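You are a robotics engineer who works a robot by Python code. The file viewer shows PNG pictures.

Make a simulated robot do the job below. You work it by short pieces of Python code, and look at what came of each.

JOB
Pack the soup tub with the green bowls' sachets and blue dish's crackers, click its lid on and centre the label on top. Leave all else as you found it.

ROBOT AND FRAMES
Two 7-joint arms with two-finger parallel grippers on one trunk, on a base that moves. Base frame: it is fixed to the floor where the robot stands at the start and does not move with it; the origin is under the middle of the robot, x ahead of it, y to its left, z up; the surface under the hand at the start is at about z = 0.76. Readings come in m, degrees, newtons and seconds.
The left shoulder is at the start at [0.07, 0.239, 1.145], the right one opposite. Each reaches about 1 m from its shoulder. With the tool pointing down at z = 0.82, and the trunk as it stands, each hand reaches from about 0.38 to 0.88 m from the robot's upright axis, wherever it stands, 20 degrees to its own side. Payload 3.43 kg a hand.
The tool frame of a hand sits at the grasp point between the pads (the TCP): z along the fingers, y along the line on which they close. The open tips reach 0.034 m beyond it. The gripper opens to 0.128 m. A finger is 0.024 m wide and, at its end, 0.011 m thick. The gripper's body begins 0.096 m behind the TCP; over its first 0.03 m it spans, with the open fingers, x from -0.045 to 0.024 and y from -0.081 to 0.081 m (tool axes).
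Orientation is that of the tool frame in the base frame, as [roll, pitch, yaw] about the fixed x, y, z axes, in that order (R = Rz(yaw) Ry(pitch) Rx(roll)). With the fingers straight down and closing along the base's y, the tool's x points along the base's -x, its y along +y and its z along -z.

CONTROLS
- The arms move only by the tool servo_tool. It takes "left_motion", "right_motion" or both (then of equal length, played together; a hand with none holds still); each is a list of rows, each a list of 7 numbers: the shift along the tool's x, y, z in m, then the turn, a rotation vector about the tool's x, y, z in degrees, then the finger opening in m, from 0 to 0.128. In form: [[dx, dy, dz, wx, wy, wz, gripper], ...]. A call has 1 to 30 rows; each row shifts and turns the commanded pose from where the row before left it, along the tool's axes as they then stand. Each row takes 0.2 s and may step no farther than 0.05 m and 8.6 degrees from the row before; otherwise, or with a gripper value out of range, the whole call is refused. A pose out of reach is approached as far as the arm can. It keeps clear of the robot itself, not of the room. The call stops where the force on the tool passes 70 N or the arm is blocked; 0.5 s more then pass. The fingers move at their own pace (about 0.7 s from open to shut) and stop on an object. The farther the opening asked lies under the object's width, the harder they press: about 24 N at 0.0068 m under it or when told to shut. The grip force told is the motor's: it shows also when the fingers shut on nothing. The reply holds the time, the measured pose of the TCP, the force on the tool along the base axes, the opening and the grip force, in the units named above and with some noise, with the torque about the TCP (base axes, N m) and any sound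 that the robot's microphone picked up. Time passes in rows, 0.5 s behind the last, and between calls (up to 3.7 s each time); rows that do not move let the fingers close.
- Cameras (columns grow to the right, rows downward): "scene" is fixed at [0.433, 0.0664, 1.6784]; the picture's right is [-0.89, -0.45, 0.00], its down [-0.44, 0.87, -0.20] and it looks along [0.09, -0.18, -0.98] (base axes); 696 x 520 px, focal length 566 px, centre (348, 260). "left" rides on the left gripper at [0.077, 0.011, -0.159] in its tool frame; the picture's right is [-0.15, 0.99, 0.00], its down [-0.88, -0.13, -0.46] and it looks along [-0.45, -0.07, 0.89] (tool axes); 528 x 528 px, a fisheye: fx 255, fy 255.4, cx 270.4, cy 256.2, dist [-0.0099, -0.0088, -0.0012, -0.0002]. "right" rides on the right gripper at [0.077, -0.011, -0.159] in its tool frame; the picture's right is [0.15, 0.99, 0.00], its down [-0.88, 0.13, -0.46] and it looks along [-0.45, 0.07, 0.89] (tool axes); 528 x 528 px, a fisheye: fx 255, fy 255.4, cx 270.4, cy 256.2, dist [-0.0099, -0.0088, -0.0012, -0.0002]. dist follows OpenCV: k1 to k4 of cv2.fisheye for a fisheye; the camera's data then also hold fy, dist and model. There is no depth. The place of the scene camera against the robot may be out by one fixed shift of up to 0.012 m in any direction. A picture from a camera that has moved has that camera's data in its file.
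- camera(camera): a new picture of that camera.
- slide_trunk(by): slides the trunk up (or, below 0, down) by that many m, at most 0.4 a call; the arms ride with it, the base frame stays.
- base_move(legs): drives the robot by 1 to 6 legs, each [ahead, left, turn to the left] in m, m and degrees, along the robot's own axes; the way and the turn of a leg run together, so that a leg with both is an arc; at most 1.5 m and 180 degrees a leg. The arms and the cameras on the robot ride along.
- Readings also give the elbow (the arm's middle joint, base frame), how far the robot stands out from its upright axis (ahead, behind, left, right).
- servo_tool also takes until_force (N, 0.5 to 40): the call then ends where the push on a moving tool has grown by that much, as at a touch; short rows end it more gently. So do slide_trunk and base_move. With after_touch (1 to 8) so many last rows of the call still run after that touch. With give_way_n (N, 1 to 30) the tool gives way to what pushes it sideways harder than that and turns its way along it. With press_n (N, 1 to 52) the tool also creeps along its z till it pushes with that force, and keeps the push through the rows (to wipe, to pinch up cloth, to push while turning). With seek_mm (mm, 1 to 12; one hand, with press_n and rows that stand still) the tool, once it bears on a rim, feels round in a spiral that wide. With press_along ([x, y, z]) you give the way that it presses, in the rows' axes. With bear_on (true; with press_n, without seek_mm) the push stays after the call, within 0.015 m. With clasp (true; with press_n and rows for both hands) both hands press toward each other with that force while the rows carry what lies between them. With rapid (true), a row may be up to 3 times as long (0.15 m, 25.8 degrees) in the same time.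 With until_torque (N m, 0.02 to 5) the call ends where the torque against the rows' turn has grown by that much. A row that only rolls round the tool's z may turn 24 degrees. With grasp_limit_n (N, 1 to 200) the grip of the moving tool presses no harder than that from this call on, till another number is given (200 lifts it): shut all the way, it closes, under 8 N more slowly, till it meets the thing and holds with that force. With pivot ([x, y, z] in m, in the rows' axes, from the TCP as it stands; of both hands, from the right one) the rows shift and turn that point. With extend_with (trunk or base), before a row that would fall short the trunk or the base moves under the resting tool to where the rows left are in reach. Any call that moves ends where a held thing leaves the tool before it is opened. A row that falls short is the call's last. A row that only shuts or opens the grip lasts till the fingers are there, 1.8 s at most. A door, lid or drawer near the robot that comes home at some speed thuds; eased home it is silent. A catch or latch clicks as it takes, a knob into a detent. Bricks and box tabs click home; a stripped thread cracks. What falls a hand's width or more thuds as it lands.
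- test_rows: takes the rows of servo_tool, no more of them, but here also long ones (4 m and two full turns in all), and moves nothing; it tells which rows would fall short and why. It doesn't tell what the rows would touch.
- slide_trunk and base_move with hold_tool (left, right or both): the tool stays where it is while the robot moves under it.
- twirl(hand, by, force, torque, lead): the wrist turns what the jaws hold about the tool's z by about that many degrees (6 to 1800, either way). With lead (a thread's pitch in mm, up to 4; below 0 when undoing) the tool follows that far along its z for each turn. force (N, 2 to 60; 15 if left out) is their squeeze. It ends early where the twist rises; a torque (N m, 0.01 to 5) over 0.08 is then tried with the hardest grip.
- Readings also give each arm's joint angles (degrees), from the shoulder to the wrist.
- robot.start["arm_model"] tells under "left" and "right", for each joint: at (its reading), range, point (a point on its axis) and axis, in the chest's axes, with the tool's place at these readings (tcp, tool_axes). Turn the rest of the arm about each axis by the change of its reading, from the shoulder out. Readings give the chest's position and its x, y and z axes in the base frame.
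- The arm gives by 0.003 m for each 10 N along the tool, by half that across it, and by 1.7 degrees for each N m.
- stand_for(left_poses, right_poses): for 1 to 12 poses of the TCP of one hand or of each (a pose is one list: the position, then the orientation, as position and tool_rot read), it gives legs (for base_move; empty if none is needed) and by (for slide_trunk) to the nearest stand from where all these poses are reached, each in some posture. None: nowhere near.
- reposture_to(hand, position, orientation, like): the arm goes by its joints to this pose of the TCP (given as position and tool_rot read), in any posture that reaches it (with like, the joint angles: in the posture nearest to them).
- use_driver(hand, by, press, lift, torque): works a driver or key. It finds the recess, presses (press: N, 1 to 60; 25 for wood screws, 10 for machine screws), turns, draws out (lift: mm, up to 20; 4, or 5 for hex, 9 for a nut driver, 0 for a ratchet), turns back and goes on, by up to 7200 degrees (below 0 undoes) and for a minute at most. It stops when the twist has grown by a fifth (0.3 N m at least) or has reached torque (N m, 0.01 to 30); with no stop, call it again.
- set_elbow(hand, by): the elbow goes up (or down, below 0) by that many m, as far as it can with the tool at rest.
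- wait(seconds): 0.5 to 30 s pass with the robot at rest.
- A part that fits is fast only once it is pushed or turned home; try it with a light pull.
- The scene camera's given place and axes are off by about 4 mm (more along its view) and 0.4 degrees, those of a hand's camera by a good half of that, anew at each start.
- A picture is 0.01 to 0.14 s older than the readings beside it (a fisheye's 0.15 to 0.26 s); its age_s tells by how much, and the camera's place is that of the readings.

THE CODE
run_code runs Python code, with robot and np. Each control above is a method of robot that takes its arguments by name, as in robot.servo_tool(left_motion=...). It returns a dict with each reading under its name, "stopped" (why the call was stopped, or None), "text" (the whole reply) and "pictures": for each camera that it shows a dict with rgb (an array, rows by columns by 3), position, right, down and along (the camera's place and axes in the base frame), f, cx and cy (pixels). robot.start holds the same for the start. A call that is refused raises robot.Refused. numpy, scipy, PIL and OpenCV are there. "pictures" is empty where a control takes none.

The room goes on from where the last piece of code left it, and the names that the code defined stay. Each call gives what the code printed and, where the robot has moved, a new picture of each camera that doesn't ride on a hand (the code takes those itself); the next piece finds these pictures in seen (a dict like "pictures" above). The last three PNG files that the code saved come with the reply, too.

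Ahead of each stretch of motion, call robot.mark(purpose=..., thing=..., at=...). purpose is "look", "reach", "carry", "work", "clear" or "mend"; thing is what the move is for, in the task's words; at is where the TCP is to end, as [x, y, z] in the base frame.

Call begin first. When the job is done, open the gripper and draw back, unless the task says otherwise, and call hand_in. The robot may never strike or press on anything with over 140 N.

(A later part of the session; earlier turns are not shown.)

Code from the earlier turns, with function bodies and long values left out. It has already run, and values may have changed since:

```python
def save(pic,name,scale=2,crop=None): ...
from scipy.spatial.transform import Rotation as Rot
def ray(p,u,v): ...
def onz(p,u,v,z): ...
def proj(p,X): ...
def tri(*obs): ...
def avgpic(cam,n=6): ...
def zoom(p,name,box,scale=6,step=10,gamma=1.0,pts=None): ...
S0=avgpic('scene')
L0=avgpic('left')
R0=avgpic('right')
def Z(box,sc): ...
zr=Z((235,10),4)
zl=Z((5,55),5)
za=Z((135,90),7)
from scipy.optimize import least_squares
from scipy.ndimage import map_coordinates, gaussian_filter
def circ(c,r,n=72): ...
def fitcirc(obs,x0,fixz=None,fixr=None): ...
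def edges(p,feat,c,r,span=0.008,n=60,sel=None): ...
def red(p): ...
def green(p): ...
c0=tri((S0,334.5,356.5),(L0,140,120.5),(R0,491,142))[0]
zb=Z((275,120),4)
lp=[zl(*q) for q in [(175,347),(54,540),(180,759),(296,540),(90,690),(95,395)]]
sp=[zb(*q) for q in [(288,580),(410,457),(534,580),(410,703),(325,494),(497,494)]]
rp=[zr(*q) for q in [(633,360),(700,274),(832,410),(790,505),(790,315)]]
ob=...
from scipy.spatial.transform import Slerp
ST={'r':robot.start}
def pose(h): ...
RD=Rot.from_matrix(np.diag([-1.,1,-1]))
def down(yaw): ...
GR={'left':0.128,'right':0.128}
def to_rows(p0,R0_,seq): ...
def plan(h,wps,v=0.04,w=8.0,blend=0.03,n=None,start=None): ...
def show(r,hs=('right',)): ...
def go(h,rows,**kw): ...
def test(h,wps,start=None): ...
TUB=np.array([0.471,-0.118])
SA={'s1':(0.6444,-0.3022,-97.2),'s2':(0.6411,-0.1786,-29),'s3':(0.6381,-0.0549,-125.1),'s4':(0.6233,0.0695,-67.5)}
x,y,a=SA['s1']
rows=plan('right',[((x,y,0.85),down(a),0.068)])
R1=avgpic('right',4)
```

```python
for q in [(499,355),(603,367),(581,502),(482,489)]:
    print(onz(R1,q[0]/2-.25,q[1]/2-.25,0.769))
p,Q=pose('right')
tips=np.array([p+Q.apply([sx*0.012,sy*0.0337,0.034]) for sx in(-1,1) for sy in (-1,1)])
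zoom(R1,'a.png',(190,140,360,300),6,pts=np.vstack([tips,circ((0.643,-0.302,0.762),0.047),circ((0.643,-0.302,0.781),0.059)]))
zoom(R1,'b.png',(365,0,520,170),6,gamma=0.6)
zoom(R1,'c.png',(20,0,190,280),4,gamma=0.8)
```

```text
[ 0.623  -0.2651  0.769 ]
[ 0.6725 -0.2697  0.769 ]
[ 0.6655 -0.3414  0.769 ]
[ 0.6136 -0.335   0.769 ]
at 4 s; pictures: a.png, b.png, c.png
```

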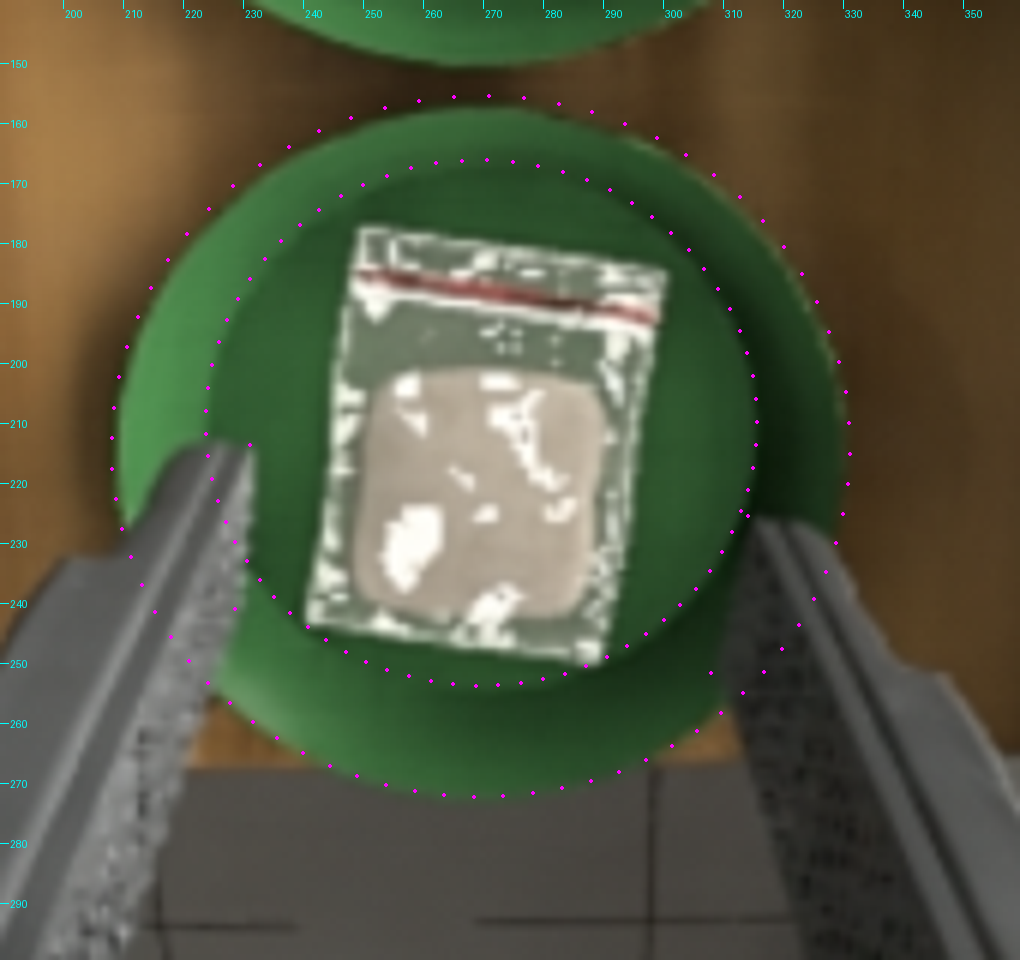

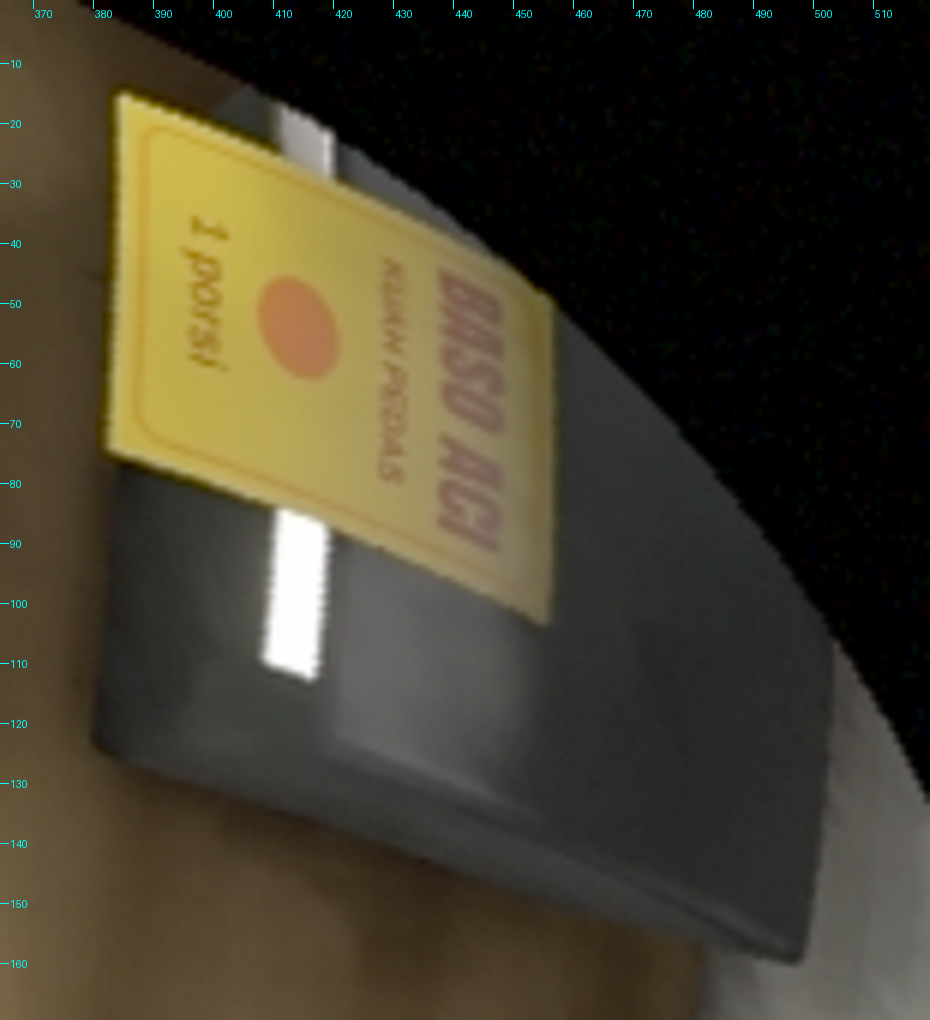

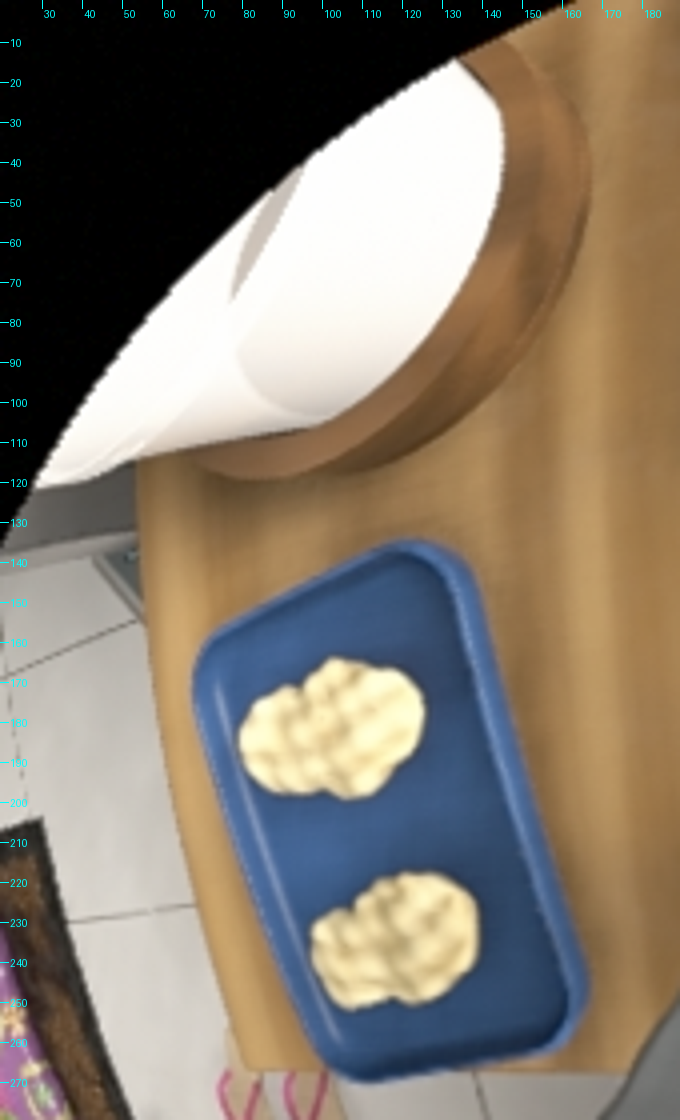

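```python
x,y=0.6436,-0.3035
r=go('right',plan('right',[((x,y,0.804),down(-97.0),0.066)]))
rows=[[0,0,0.0013,0,0,0,0.066]]*10+[[0,0,-0.0015,0,0,0,0.066]]
r=go('right',rows,until_force=2.5,after_touch=1)
R2=avgpic('right',2);zoom(R2,'a.png',(170,120,380,320),5)
```

```text
t 5.6 stopped: None
  right [0.6422, -0.3042, 0.8036] [-180.0, 0.0, 82.8] F [0.5, -0.1, -0.9] T [0.02, 0.02, -0.02] w 0.0673 gf 0.0 q [69.1, 44.8, -73.0, 92.1, -104.7, 92.3, -37.9]
  | right joints allow a turn about the tool's z of: [220.0, -130.0]
t 7.8 stopped: None
  right [0.6431, -0.3037, 0.8014] [-180.0, 0.0, 82.8] F [-0.4, -0.1, -0.5] T [-0.02, 0.02, -0.03] w 0.0673 gf 0.0 q [68.9, 44.7, -73.1, 92.2, -104.9, 92.1, -37.9]
  | right joints allow a turn about the tool's z of: [220.0, -130.0]
  | a touch in row 6; it went on from row 11
at 8 s; pictures: scene, a.png
```

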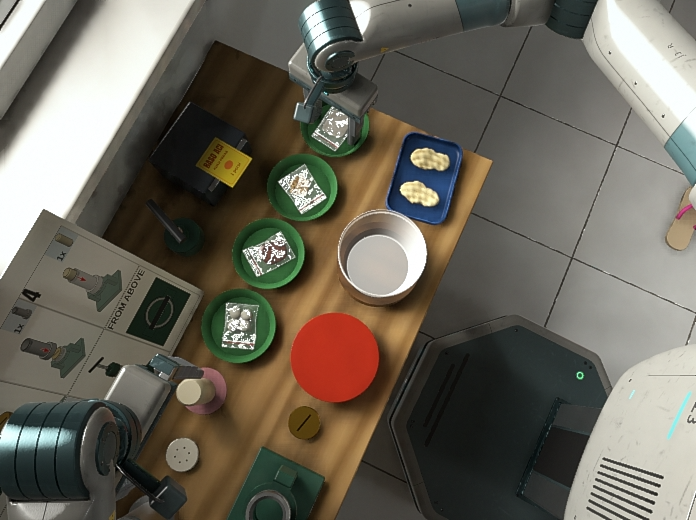

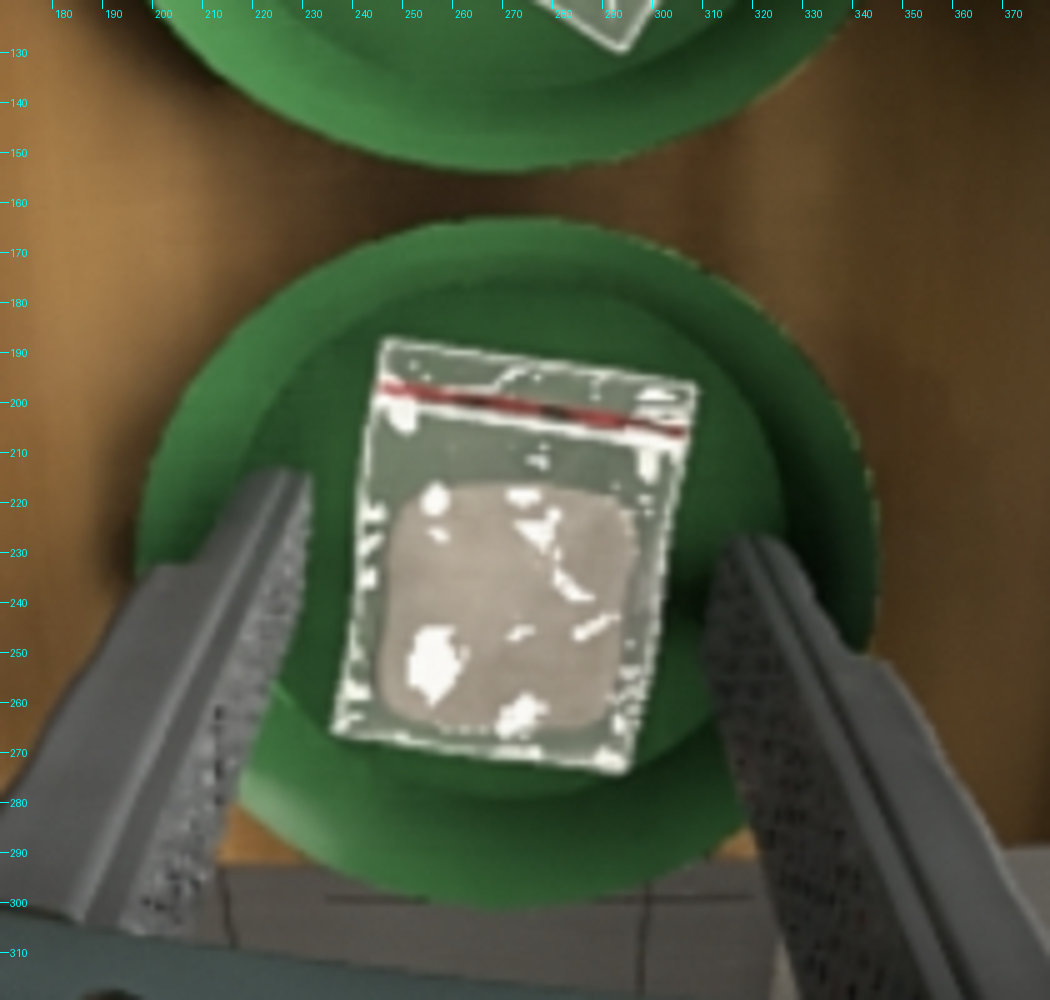

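```python
r=go('right',[[0,0,0.0007,0,0,0,0.06],[0,0,0,0,0,0,0.0]],grasp_limit_n=7)
R2=avgpic('right',2);zoom(R2,'a.png',(170,120,380,320),4)
```

```text
t 13.1 stopped: None
  right [0.6434, -0.3039, 0.8006] [-180.0, 0.0, 82.8] F [0.0, 0.2, 0.1] T [-0.02, 0.02, 0.01] w 0.0031 gf 8.0 q [68.8, 44.6, -73.1, 92.0, -105.0, 92.1, -37.9]
  | right joints allow a turn about the tool's z of: [220.0, -130.0]
at 13 s; pictures: scene, a.png
```

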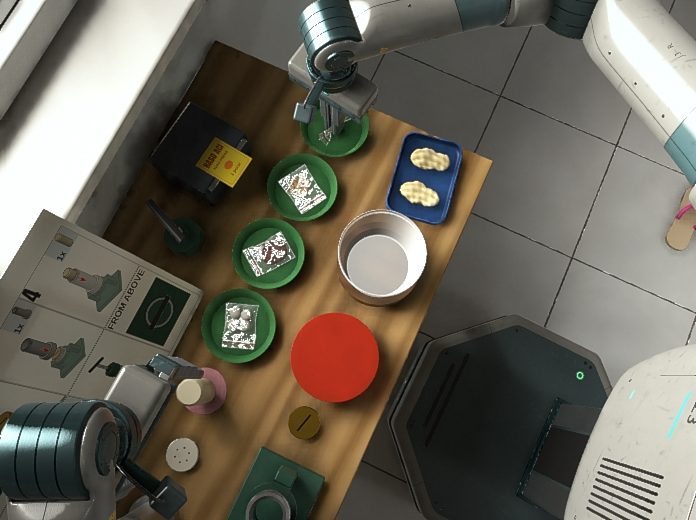

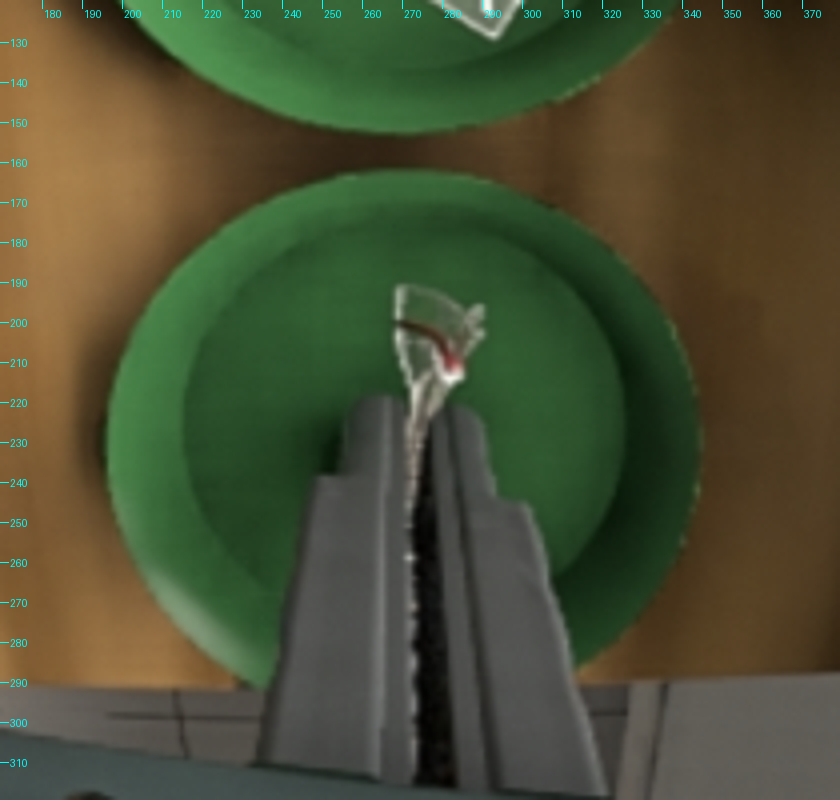

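```python
robot.mark(purpose='carry',thing='first sachet to the soup tub',at=[0.471,-0.118,0.813])
p,Q=pose('right')
r=go('right',plan('right',[((p[0]-0.005,p[1]+0.005,0.875),None,0),((0.55,-0.20,0.945),down(-80),0),((0.471,-0.118,0.945),down(-62),0),((0.471,-0.118,0.925),down(-60),0)]))
R3=avgpic('right',4);save(R3,'r.png',2)
```

```text
t 15.9 stopped: None
  right [0.4692, -0.1174, 0.9242] [-179.9, 0.2, 120.2] F [0.2, 0.2, 0.1] T [0.03, -0.01, 0.02] w 0.0031 gf 6.5 q [83.2, 33.5, -78.5, 126.1, -90.4, 99.7, -28.2]
  | right joints allow a turn about the tool's z of: [200.0, -140.0]
at 16 s; pictures: scene, r.png
```

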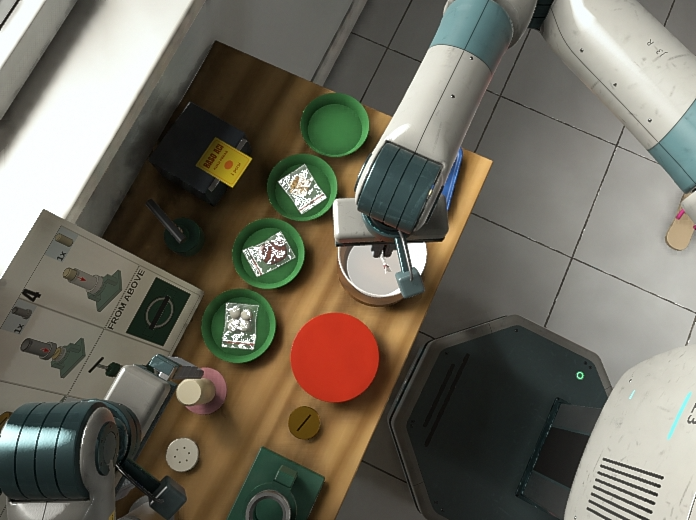

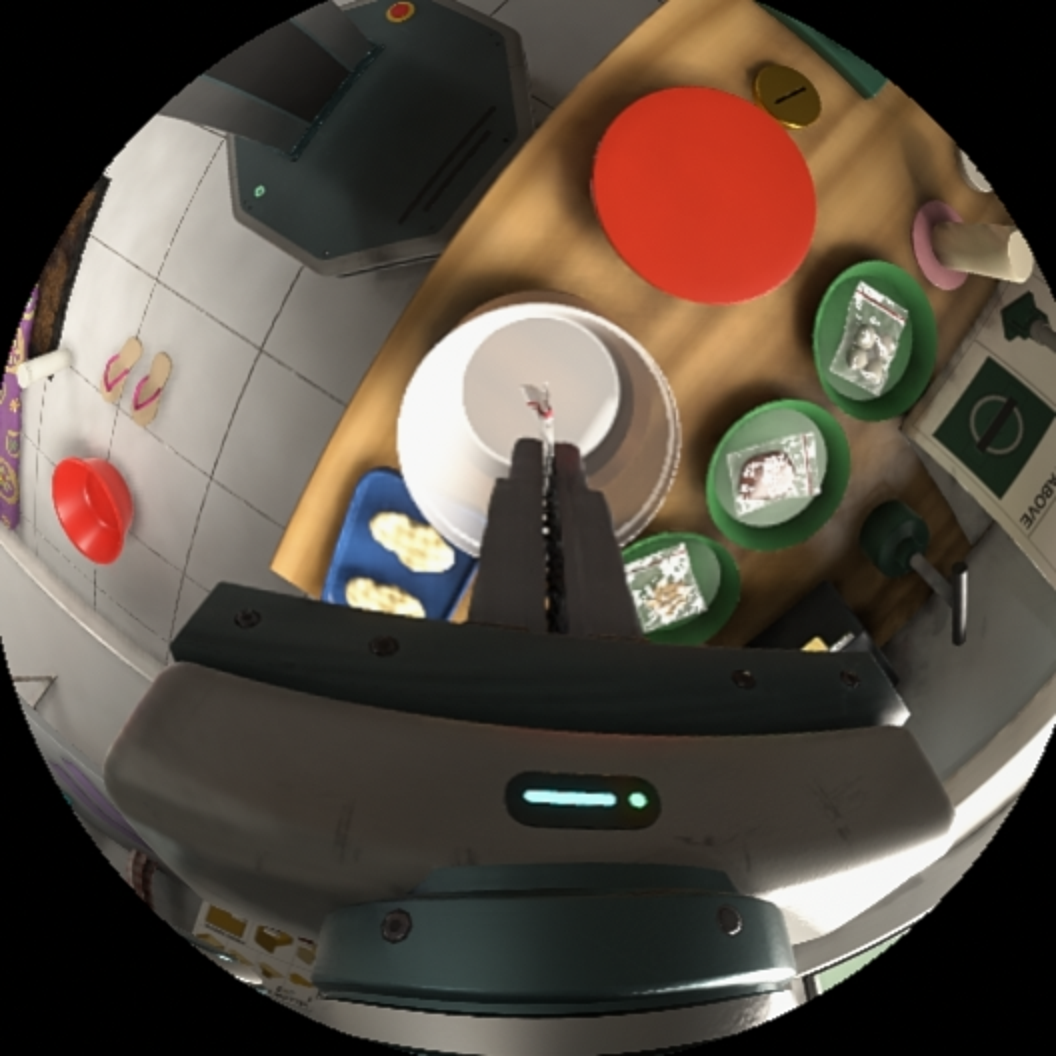

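```python
zoom(R3,'a.png',(185,135,355,300),6,pts=np.vstack([circ((0.4707,-0.1181,0.8674),0.0666),circ((0.4718,-0.1183,0.7714),0.0504)]))
c0=[0.4645,0.0453,0.795]
obl=[(S0,edges(S0,red(S0),c0,0.068)),(L0,edges(L0,red(L0),c0,0.068)),(R0,edges(R0,red(R0),c0,0.068,sel=lambda a:a<170 or a>330)),(R3,edges(R3,red(R3),c0,0.068))]
print(fitcirc(obl,[*c0,0.068]));print(fitcirc(obl[1:],[*c0,0.068]));print(fitcirc(obl[3:],[*c0,0.068],fixz=0.795))
zoom(R3,'b.png',(285,30,425,165),6,gamma=0.7)
```

```text
(array([0.4637, 0.0454, 0.7957, 0.0685]), 0.0015730542656053484)
(array([0.463 , 0.045 , 0.7955, 0.0684]), 0.001573870946059992)
(array([0.4623, 0.0452, 0.7951, 0.0682]), 0.0005384201779869697)
at 16 s; pictures: a.png, b.png
```

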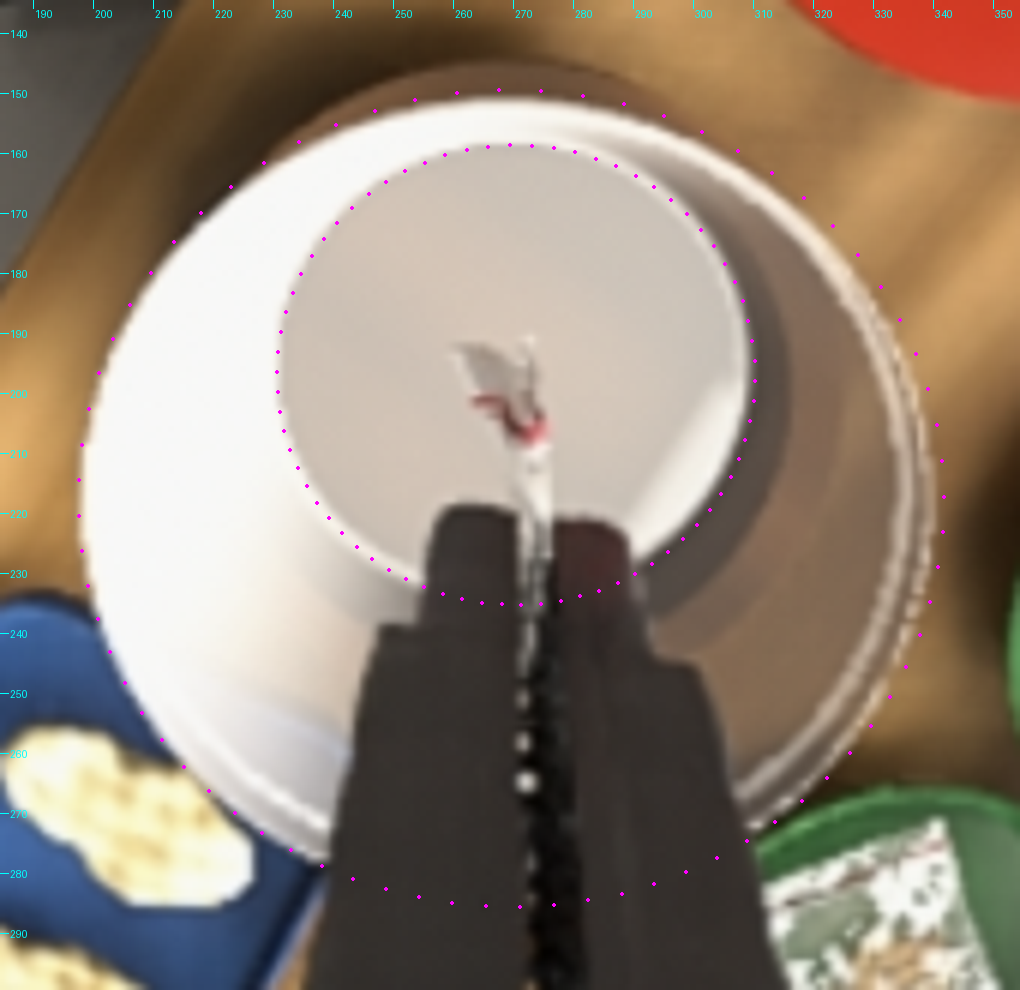

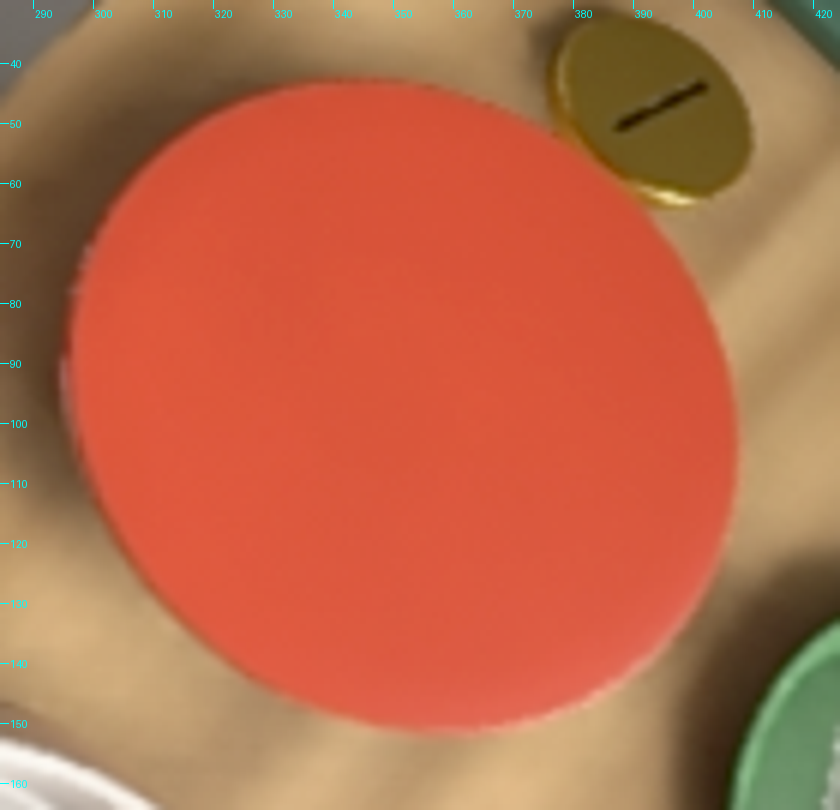

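```python
TUB=np.array([0.470,-0.119])
r=go('right',plan('right',[((*TUB,0.816),None,0)]))
robot.mark(purpose='clear',thing='first sachet',at=[*TUB,0.93])
r=go('right',[[0,0,0,0,0,0,0.048]])
R4=avgpic('right',3);save(R4,'r.png',2)
```

```text
t 17.3 stopped: None
  right [0.4715, -0.1192, 0.817] [180.0, 0.2, 120.2] F [-0.3, 0.8, 0.7] T [-0.04, -0.02, -0.03] w 0.0031 gf 6.9 q [73.0, 34.2, -84.8, 124.1, -104.5, 94.2, -31.5]
  | right joints allow a turn about the tool's z of: [210.0, -140.0]
t 18.0 stopped: None
  right [0.4711, -0.1189, 0.817] [-179.9, 0.2, 120.2] F [-0.2, 0.3, 1.4] T [-0.03, 0.02, 0.0] w 0.0484 gf 0.0 q [73.0, 34.2, -84.8, 124.1, -104.4, 94.3, -31.4]
  | right joints allow a turn about the tool's z of: [210.0, -140.0]
at 18 s; pictures: scene, r.png
```

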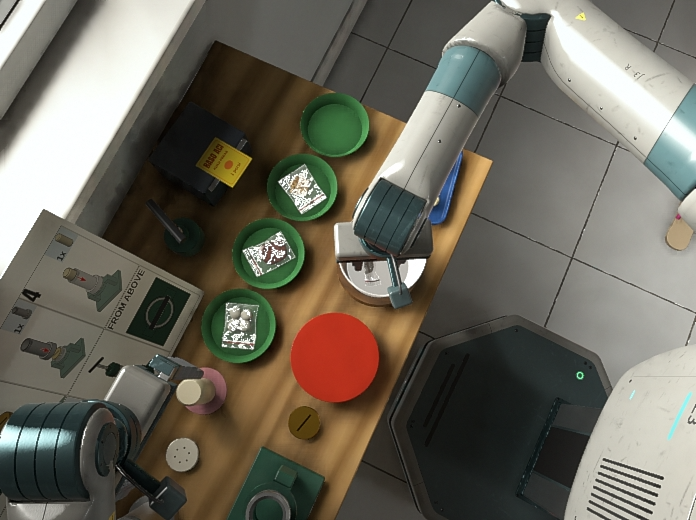

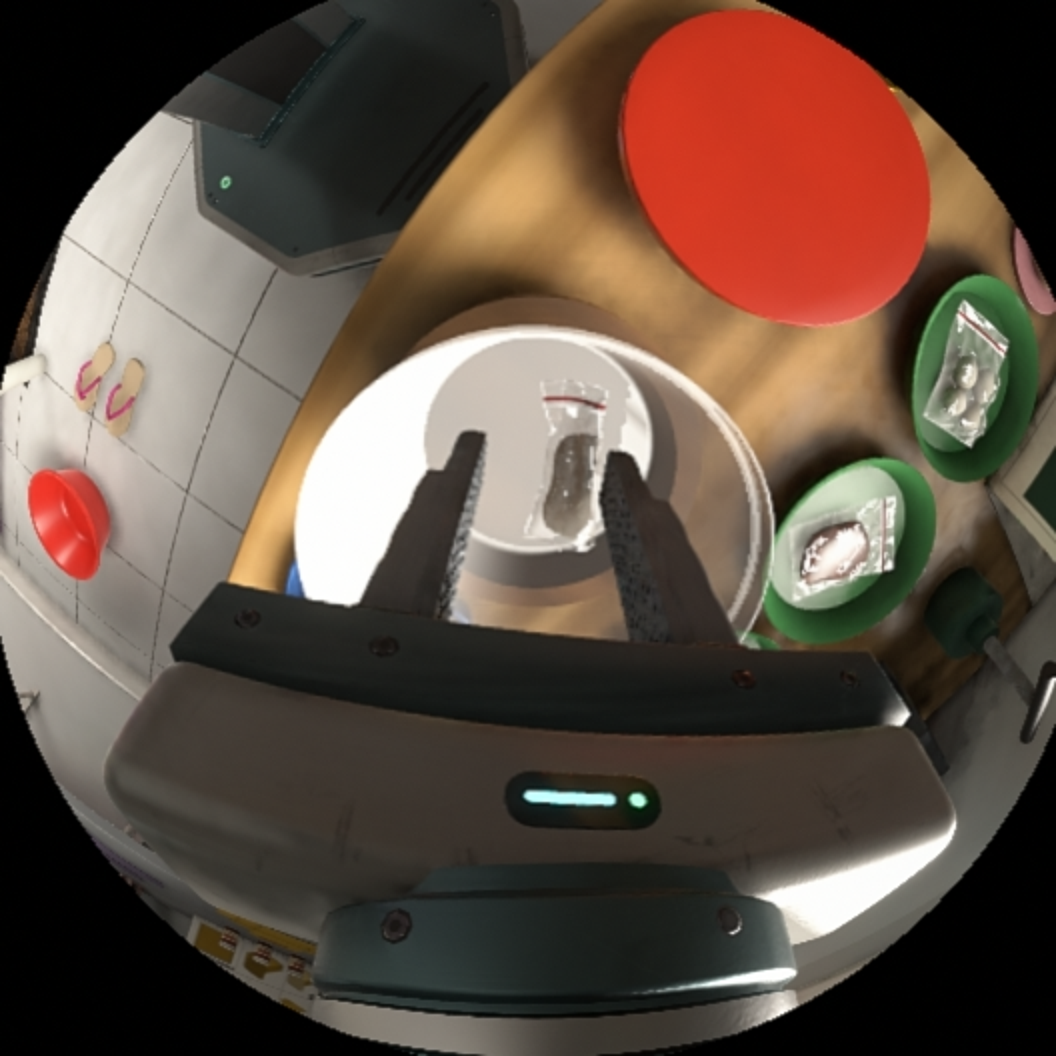

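```python
def quad(p,pts,z,sc=2):
    P=np.array([onz(p,(q[0]+.5)/sc-.5,(q[1]+.5)/sc-.5,z) for q in pts]);d=(P[1]-P[0])+(P[2]-P[3])
    print(P.mean(0),'long axis',np.degrees(np.arctan2(d[1],d[0]))%180,[round(float(np.linalg.norm(P[i]-P[(i+1)%4])),4) for i in range(4)]);return P
P=quad(R1,[(502,105),(636,174),(577,265),(445,190)],0.769)
quad(R3,[(815,432),(724,455),(735,516),(820,492)],0.769)
quad(R3,[(863,281),(829,368),(878,398),(910,312)],0.769)
x,y=P.mean(0)[:2]
robot.mark(purpose='reach',thing='sachet in the second green bowl',at=[float(x),float(y),0.8006])
rows=plan('right',[((*TUB,0.94),None,0.048),((x-0.03,y+0.01,0.93),down(-33),0.066),((x,y,0.86),down(-29),0.066),((x,y,0.812),down(-29),0.066)])
rows+=[[0,0,0.008,0,0,0,0.066],[0,0,0.003,0,0,0,0.066]]
r=go('right',rows)
R5=avgpic('right',3);save(R5,'r.png',2)
```

```text
[ 0.6405 -0.1806  0.769 ] long axis 150.26865281774928 [0.07, 0.0531, 0.071, 0.0499]
[ 0.6357 -0.053   0.769 ] long axis 54.92270691361976 [0.073, 0.0501, 0.0725, 0.0498]
[0.6203 0.0712 0.769 ] long axis 111.51263522007652 [0.0695, 0.0526, 0.0722, 0.0503]
t 21.5 stopped: None
  right [0.6415, -0.1806, 0.8008] [180.0, 0.2, 150.9] F [-0.2, -1.1, 0.4] T [0.0, 0.0, 0.03] w 0.0658 gf 0.1 q [74.9, 33.7, -82.7, 93.0, -102.9, 89.3, -92.4]
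  | right joints allow a turn about the tool's z of: [270.0, -80.0]
at 21 s; pictures: scene, r.png
```

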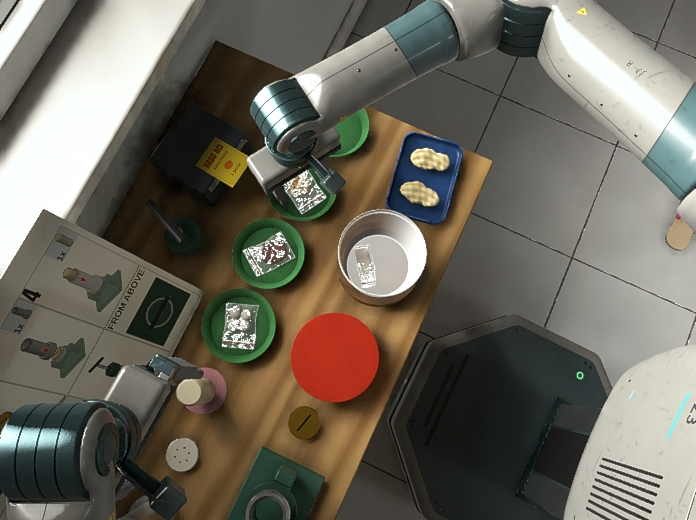

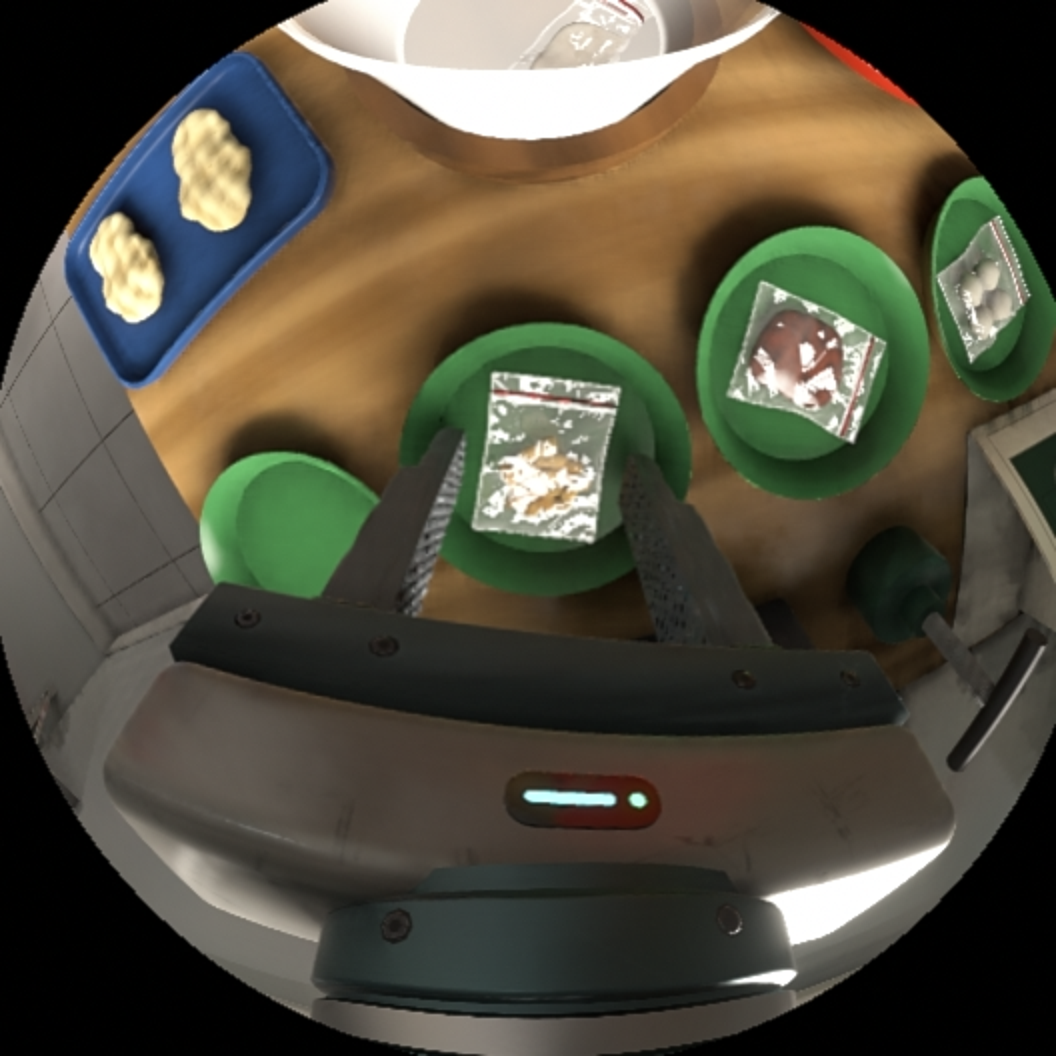

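```python
S2=avgpic('scene',4);zoom(S2,'b.png',(330,200,435,310),7)
r=go('right',[[0,0,0,0,0,0,0.0]],grasp_limit_n=7)
R6=avgpic('right',2);zoom(R6,'a.png',(170,120,380,320),4)
```

```text
t 25.7 stopped: None
  right [0.6416, -0.181, 0.8003] [179.9, -0.1, 150.9] F [0.5, 0.2, 0.3] T [0.01, 0.01, 0.03] w 0.0028 gf 22.5 q [74.9, 33.7, -82.6, 92.8, -102.7, 89.2, -92.6]
  | right joints allow a turn about the tool's z of: [270.0, -80.0]
at 26 s; pictures: scene, b.png, a.png
```

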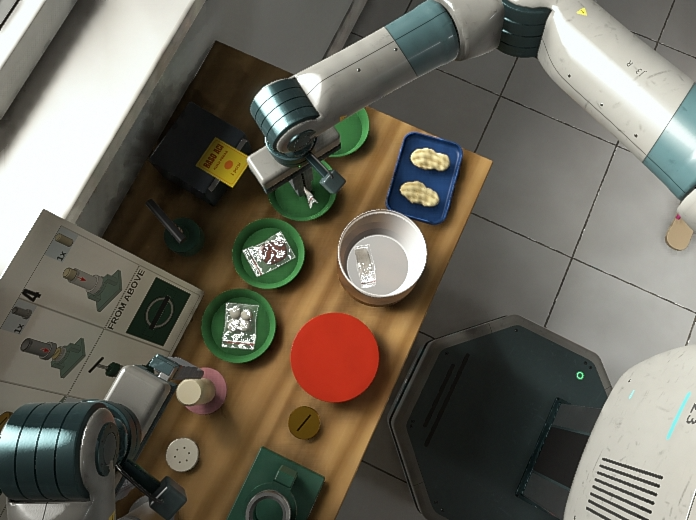

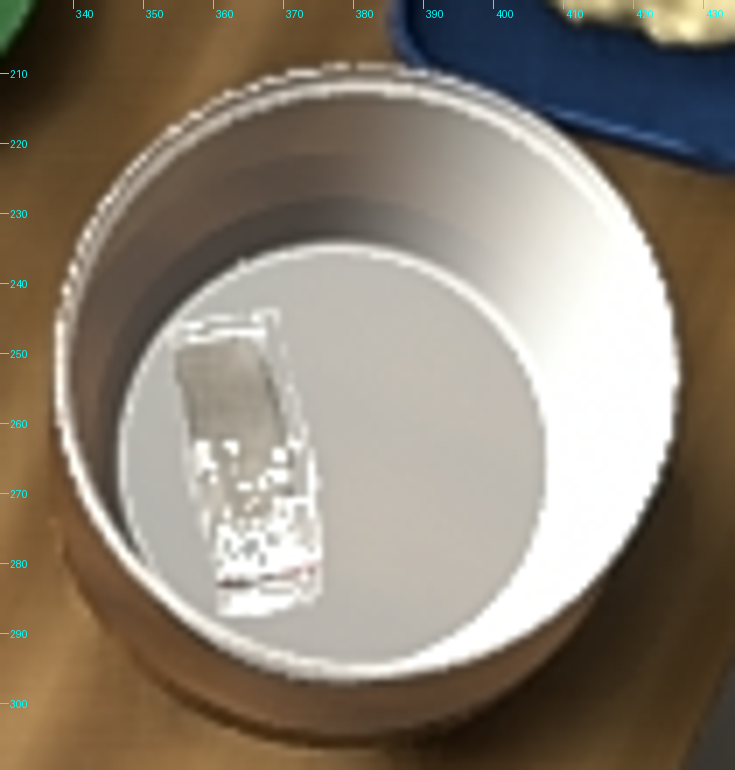

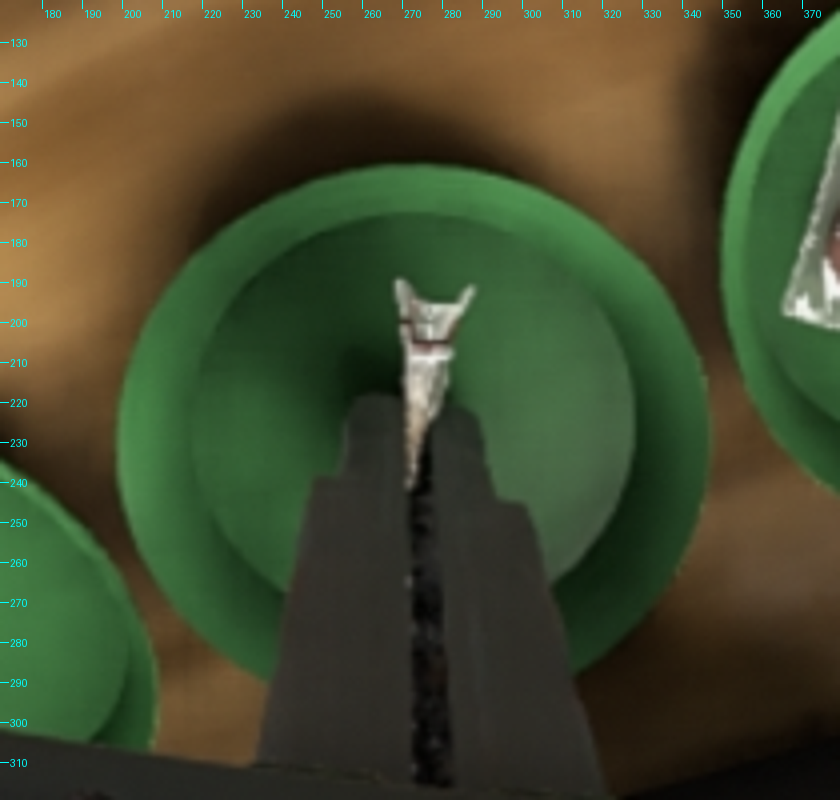

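```python
t=TUB+[-0.004,0]
robot.mark(purpose='carry',thing='second sachet to the soup tub',at=[*map(float,t),0.83])
p,Q=pose('right')
r=go('right',plan('right',[((p[0]-0.005,p[1],0.86),None,0),((0.60,-0.165,0.945),down(-18),0),((*t,0.945),down(5),0),((*t,0.83),down(10),0)]))
R7=avgpic('right',3);save(R7,'a.png',1.5)
if r['stopped'] is None:
    robot.mark(purpose='clear',thing='second sachet',at=[*map(float,t),0.94])
    r=go('right',[[0,0,0,0,0,0,0.048]])
    R8=avgpic('right',3);save(R8,'r.png',2)
```

```text
t 28.8 stopped: None
  right [0.4641, -0.1178, 0.8302] [179.9, 0.2, -169.9] F [-0.5, 0.2, -0.2] T [0.06, 0.02, -0.01] w 0.003 gf 8.9 q [75.2, 34.5, -85.4, 125.9, -102.6, 93.8, -99.6]
  | right joints allow a turn about the tool's z of: [280.0, -70.0]
t 29.6 stopped: None
  right [0.4642, -0.1182, 0.8303] [179.9, 0.1, -169.9] F [0.3, 0.8, 0.0] T [0.03, 0.05, 0.01] w 0.0477 gf 0.2 q [75.2, 34.6, -85.4, 125.8, -102.5, 93.8, -99.8]
  | right joints allow a turn about the tool's z of: [280.0, -70.0]
at 30 s; pictures: scene, a.png, r.png
```

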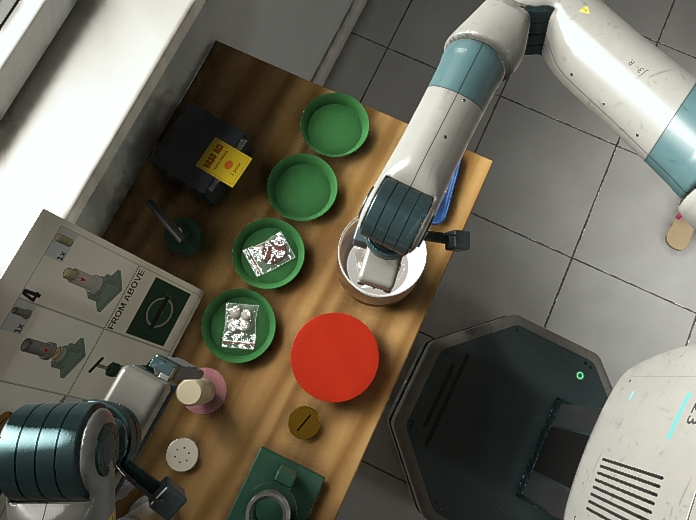

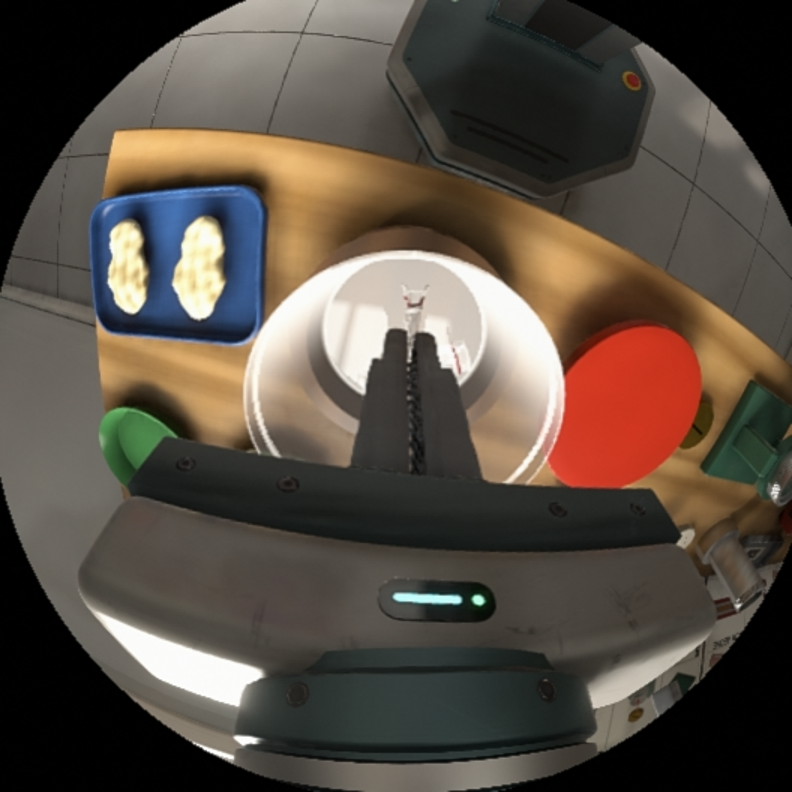

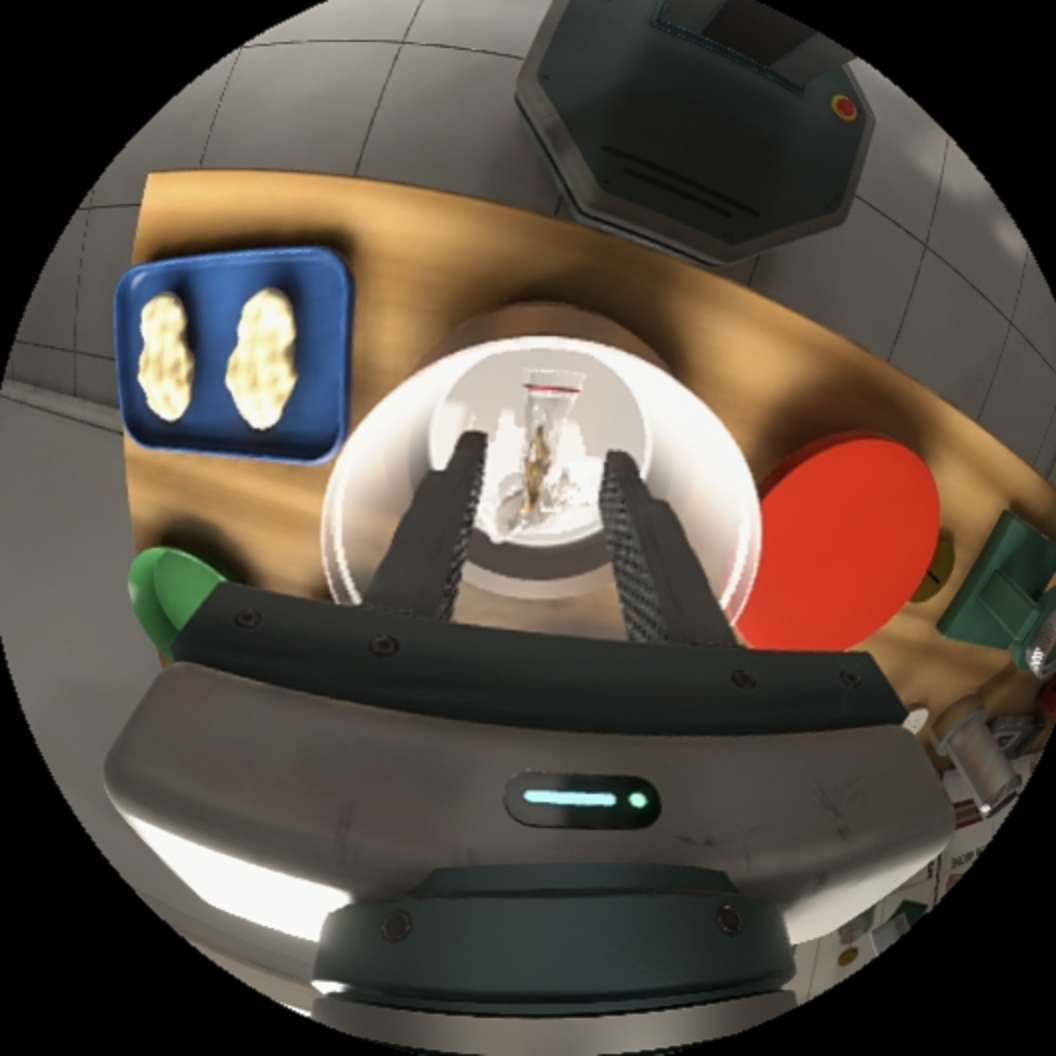

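```python
P3=quad(R5,[(887,342),(760,281),(726,396),(854,444)],0.769)
P4=quad(R4,[(964,301),(923,413),(971,446),(1008,340)],0.769)
def h2(x,y,sc=2): return ((x+.5)/sc-.5,(y+.5)/sc-.5)
print('Tbar',tri((S0,*za(95,780)),(R5,*h2(955,765)),(R3,*h2(959,641))),tri((S0,*za(333,1050)),(R5,*h2(1040,635)),(R3,*h2(962,565))))
print('board corner',tri((S0,*h2(406,582)),(R3,*h2(903,428)),(R5,*h2(972,430))))
print('cream top',tri((S0,*h2(378,784)),(R3,*h2(1018,256)),(L0,*h2(492,436))))
print('coin',tri((S0,*h2(608,846)),(R3,*h2(790,95)),(L0,*h2(426,199))))
print('green ring',tri((S0,*h2(537,1025)),(L0,*h2(607,128))))
test('right',[((*TUB,0.94),down(10)),((0.637,-0.054,0.9),down(55)),((0.637,-0.054,0.8),down(55))])
```

```text
[ 0.6381 -0.0551  0.769 ] long axis 55.2677665081394 [0.07, 0.0496, 0.0713, 0.0505]
[0.6204 0.0702 0.769 ] long axis 112.84996006340677 [0.0678, 0.0514, 0.0695, 0.0485]
Tbar (array([ 0.8133, -0.0274,  0.8741]), [0.002705813253867441, 0.0005205397007200095, 0.0023045165351508455]) (array([0.737 , 0.0022, 0.8738]), [0.00452969116998532, 0.0011642932085953537, 0.003455699879727454])
board corner (array([0.7042, 0.0512, 0.7622]), [0.004855301703006709, 0.002427914730379951, 0.0027448077287593217])
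cream top (array([0.6245, 0.1847, 0.8473]), [0.003611825399357881, 0.0027512625013903667, 0.002366320897950421])
coin (array([0.4614, 0.1556, 0.7688]), [0.0030950708596162984, 0.0021809583037093465, 0.0014700509497458175])
green ring (array([0.4497, 0.275 , 0.8518]), [0.0004194743329121944, 0.0004194743329121367])
every row is in reach
at 30 s; pictures: scene
```

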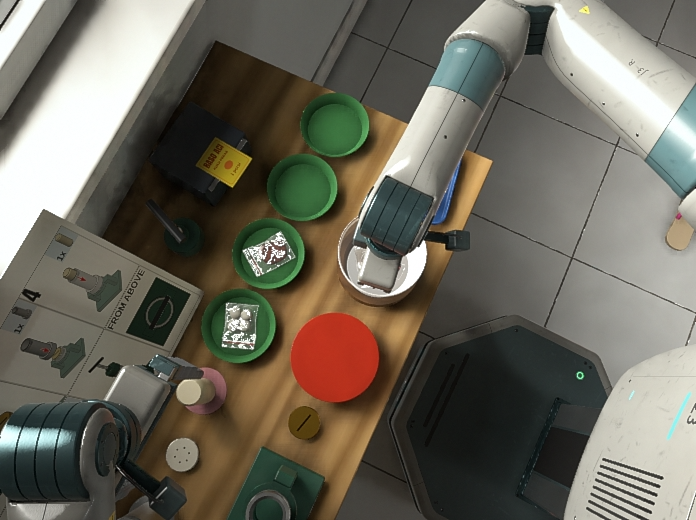

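```python
x,y=0.6368,-0.0548
robot.mark(purpose='reach',thing='sachet in the third green bowl',at=[x,y,0.8006])
p,Q=pose('right')
rows=plan('right',[((p[0],p[1],0.94),None,0.048),((x-0.03,y-0.01,0.93),down(48),0.066),((x,y,0.86),down(55),0.066),((x,y,0.812),down(55),0.066)])
rows+=[[0,0,0.008,0,0,0,0.066],[0,0,0.0032,0,0,0,0.066]]
r=go('right',rows)
R9=avgpic('right',3);save(R9,'r.png',2)
```

```text
t 32.9 stopped: None
  right [0.6362, -0.0538, 0.8009] [179.9, -0.3, -125.1] F [0.3, 0.6, 0.8] T [-0.03, -0.02, 0.01] w 0.0654 gf 0.1 q [76.8, 19.6, -85.8, 87.3, -102.5, 89.3, -167.5]
  | right joints allow a turn about the tool's z of: [350.0, 0.0]
at 33 s; pictures: scene, r.png
```

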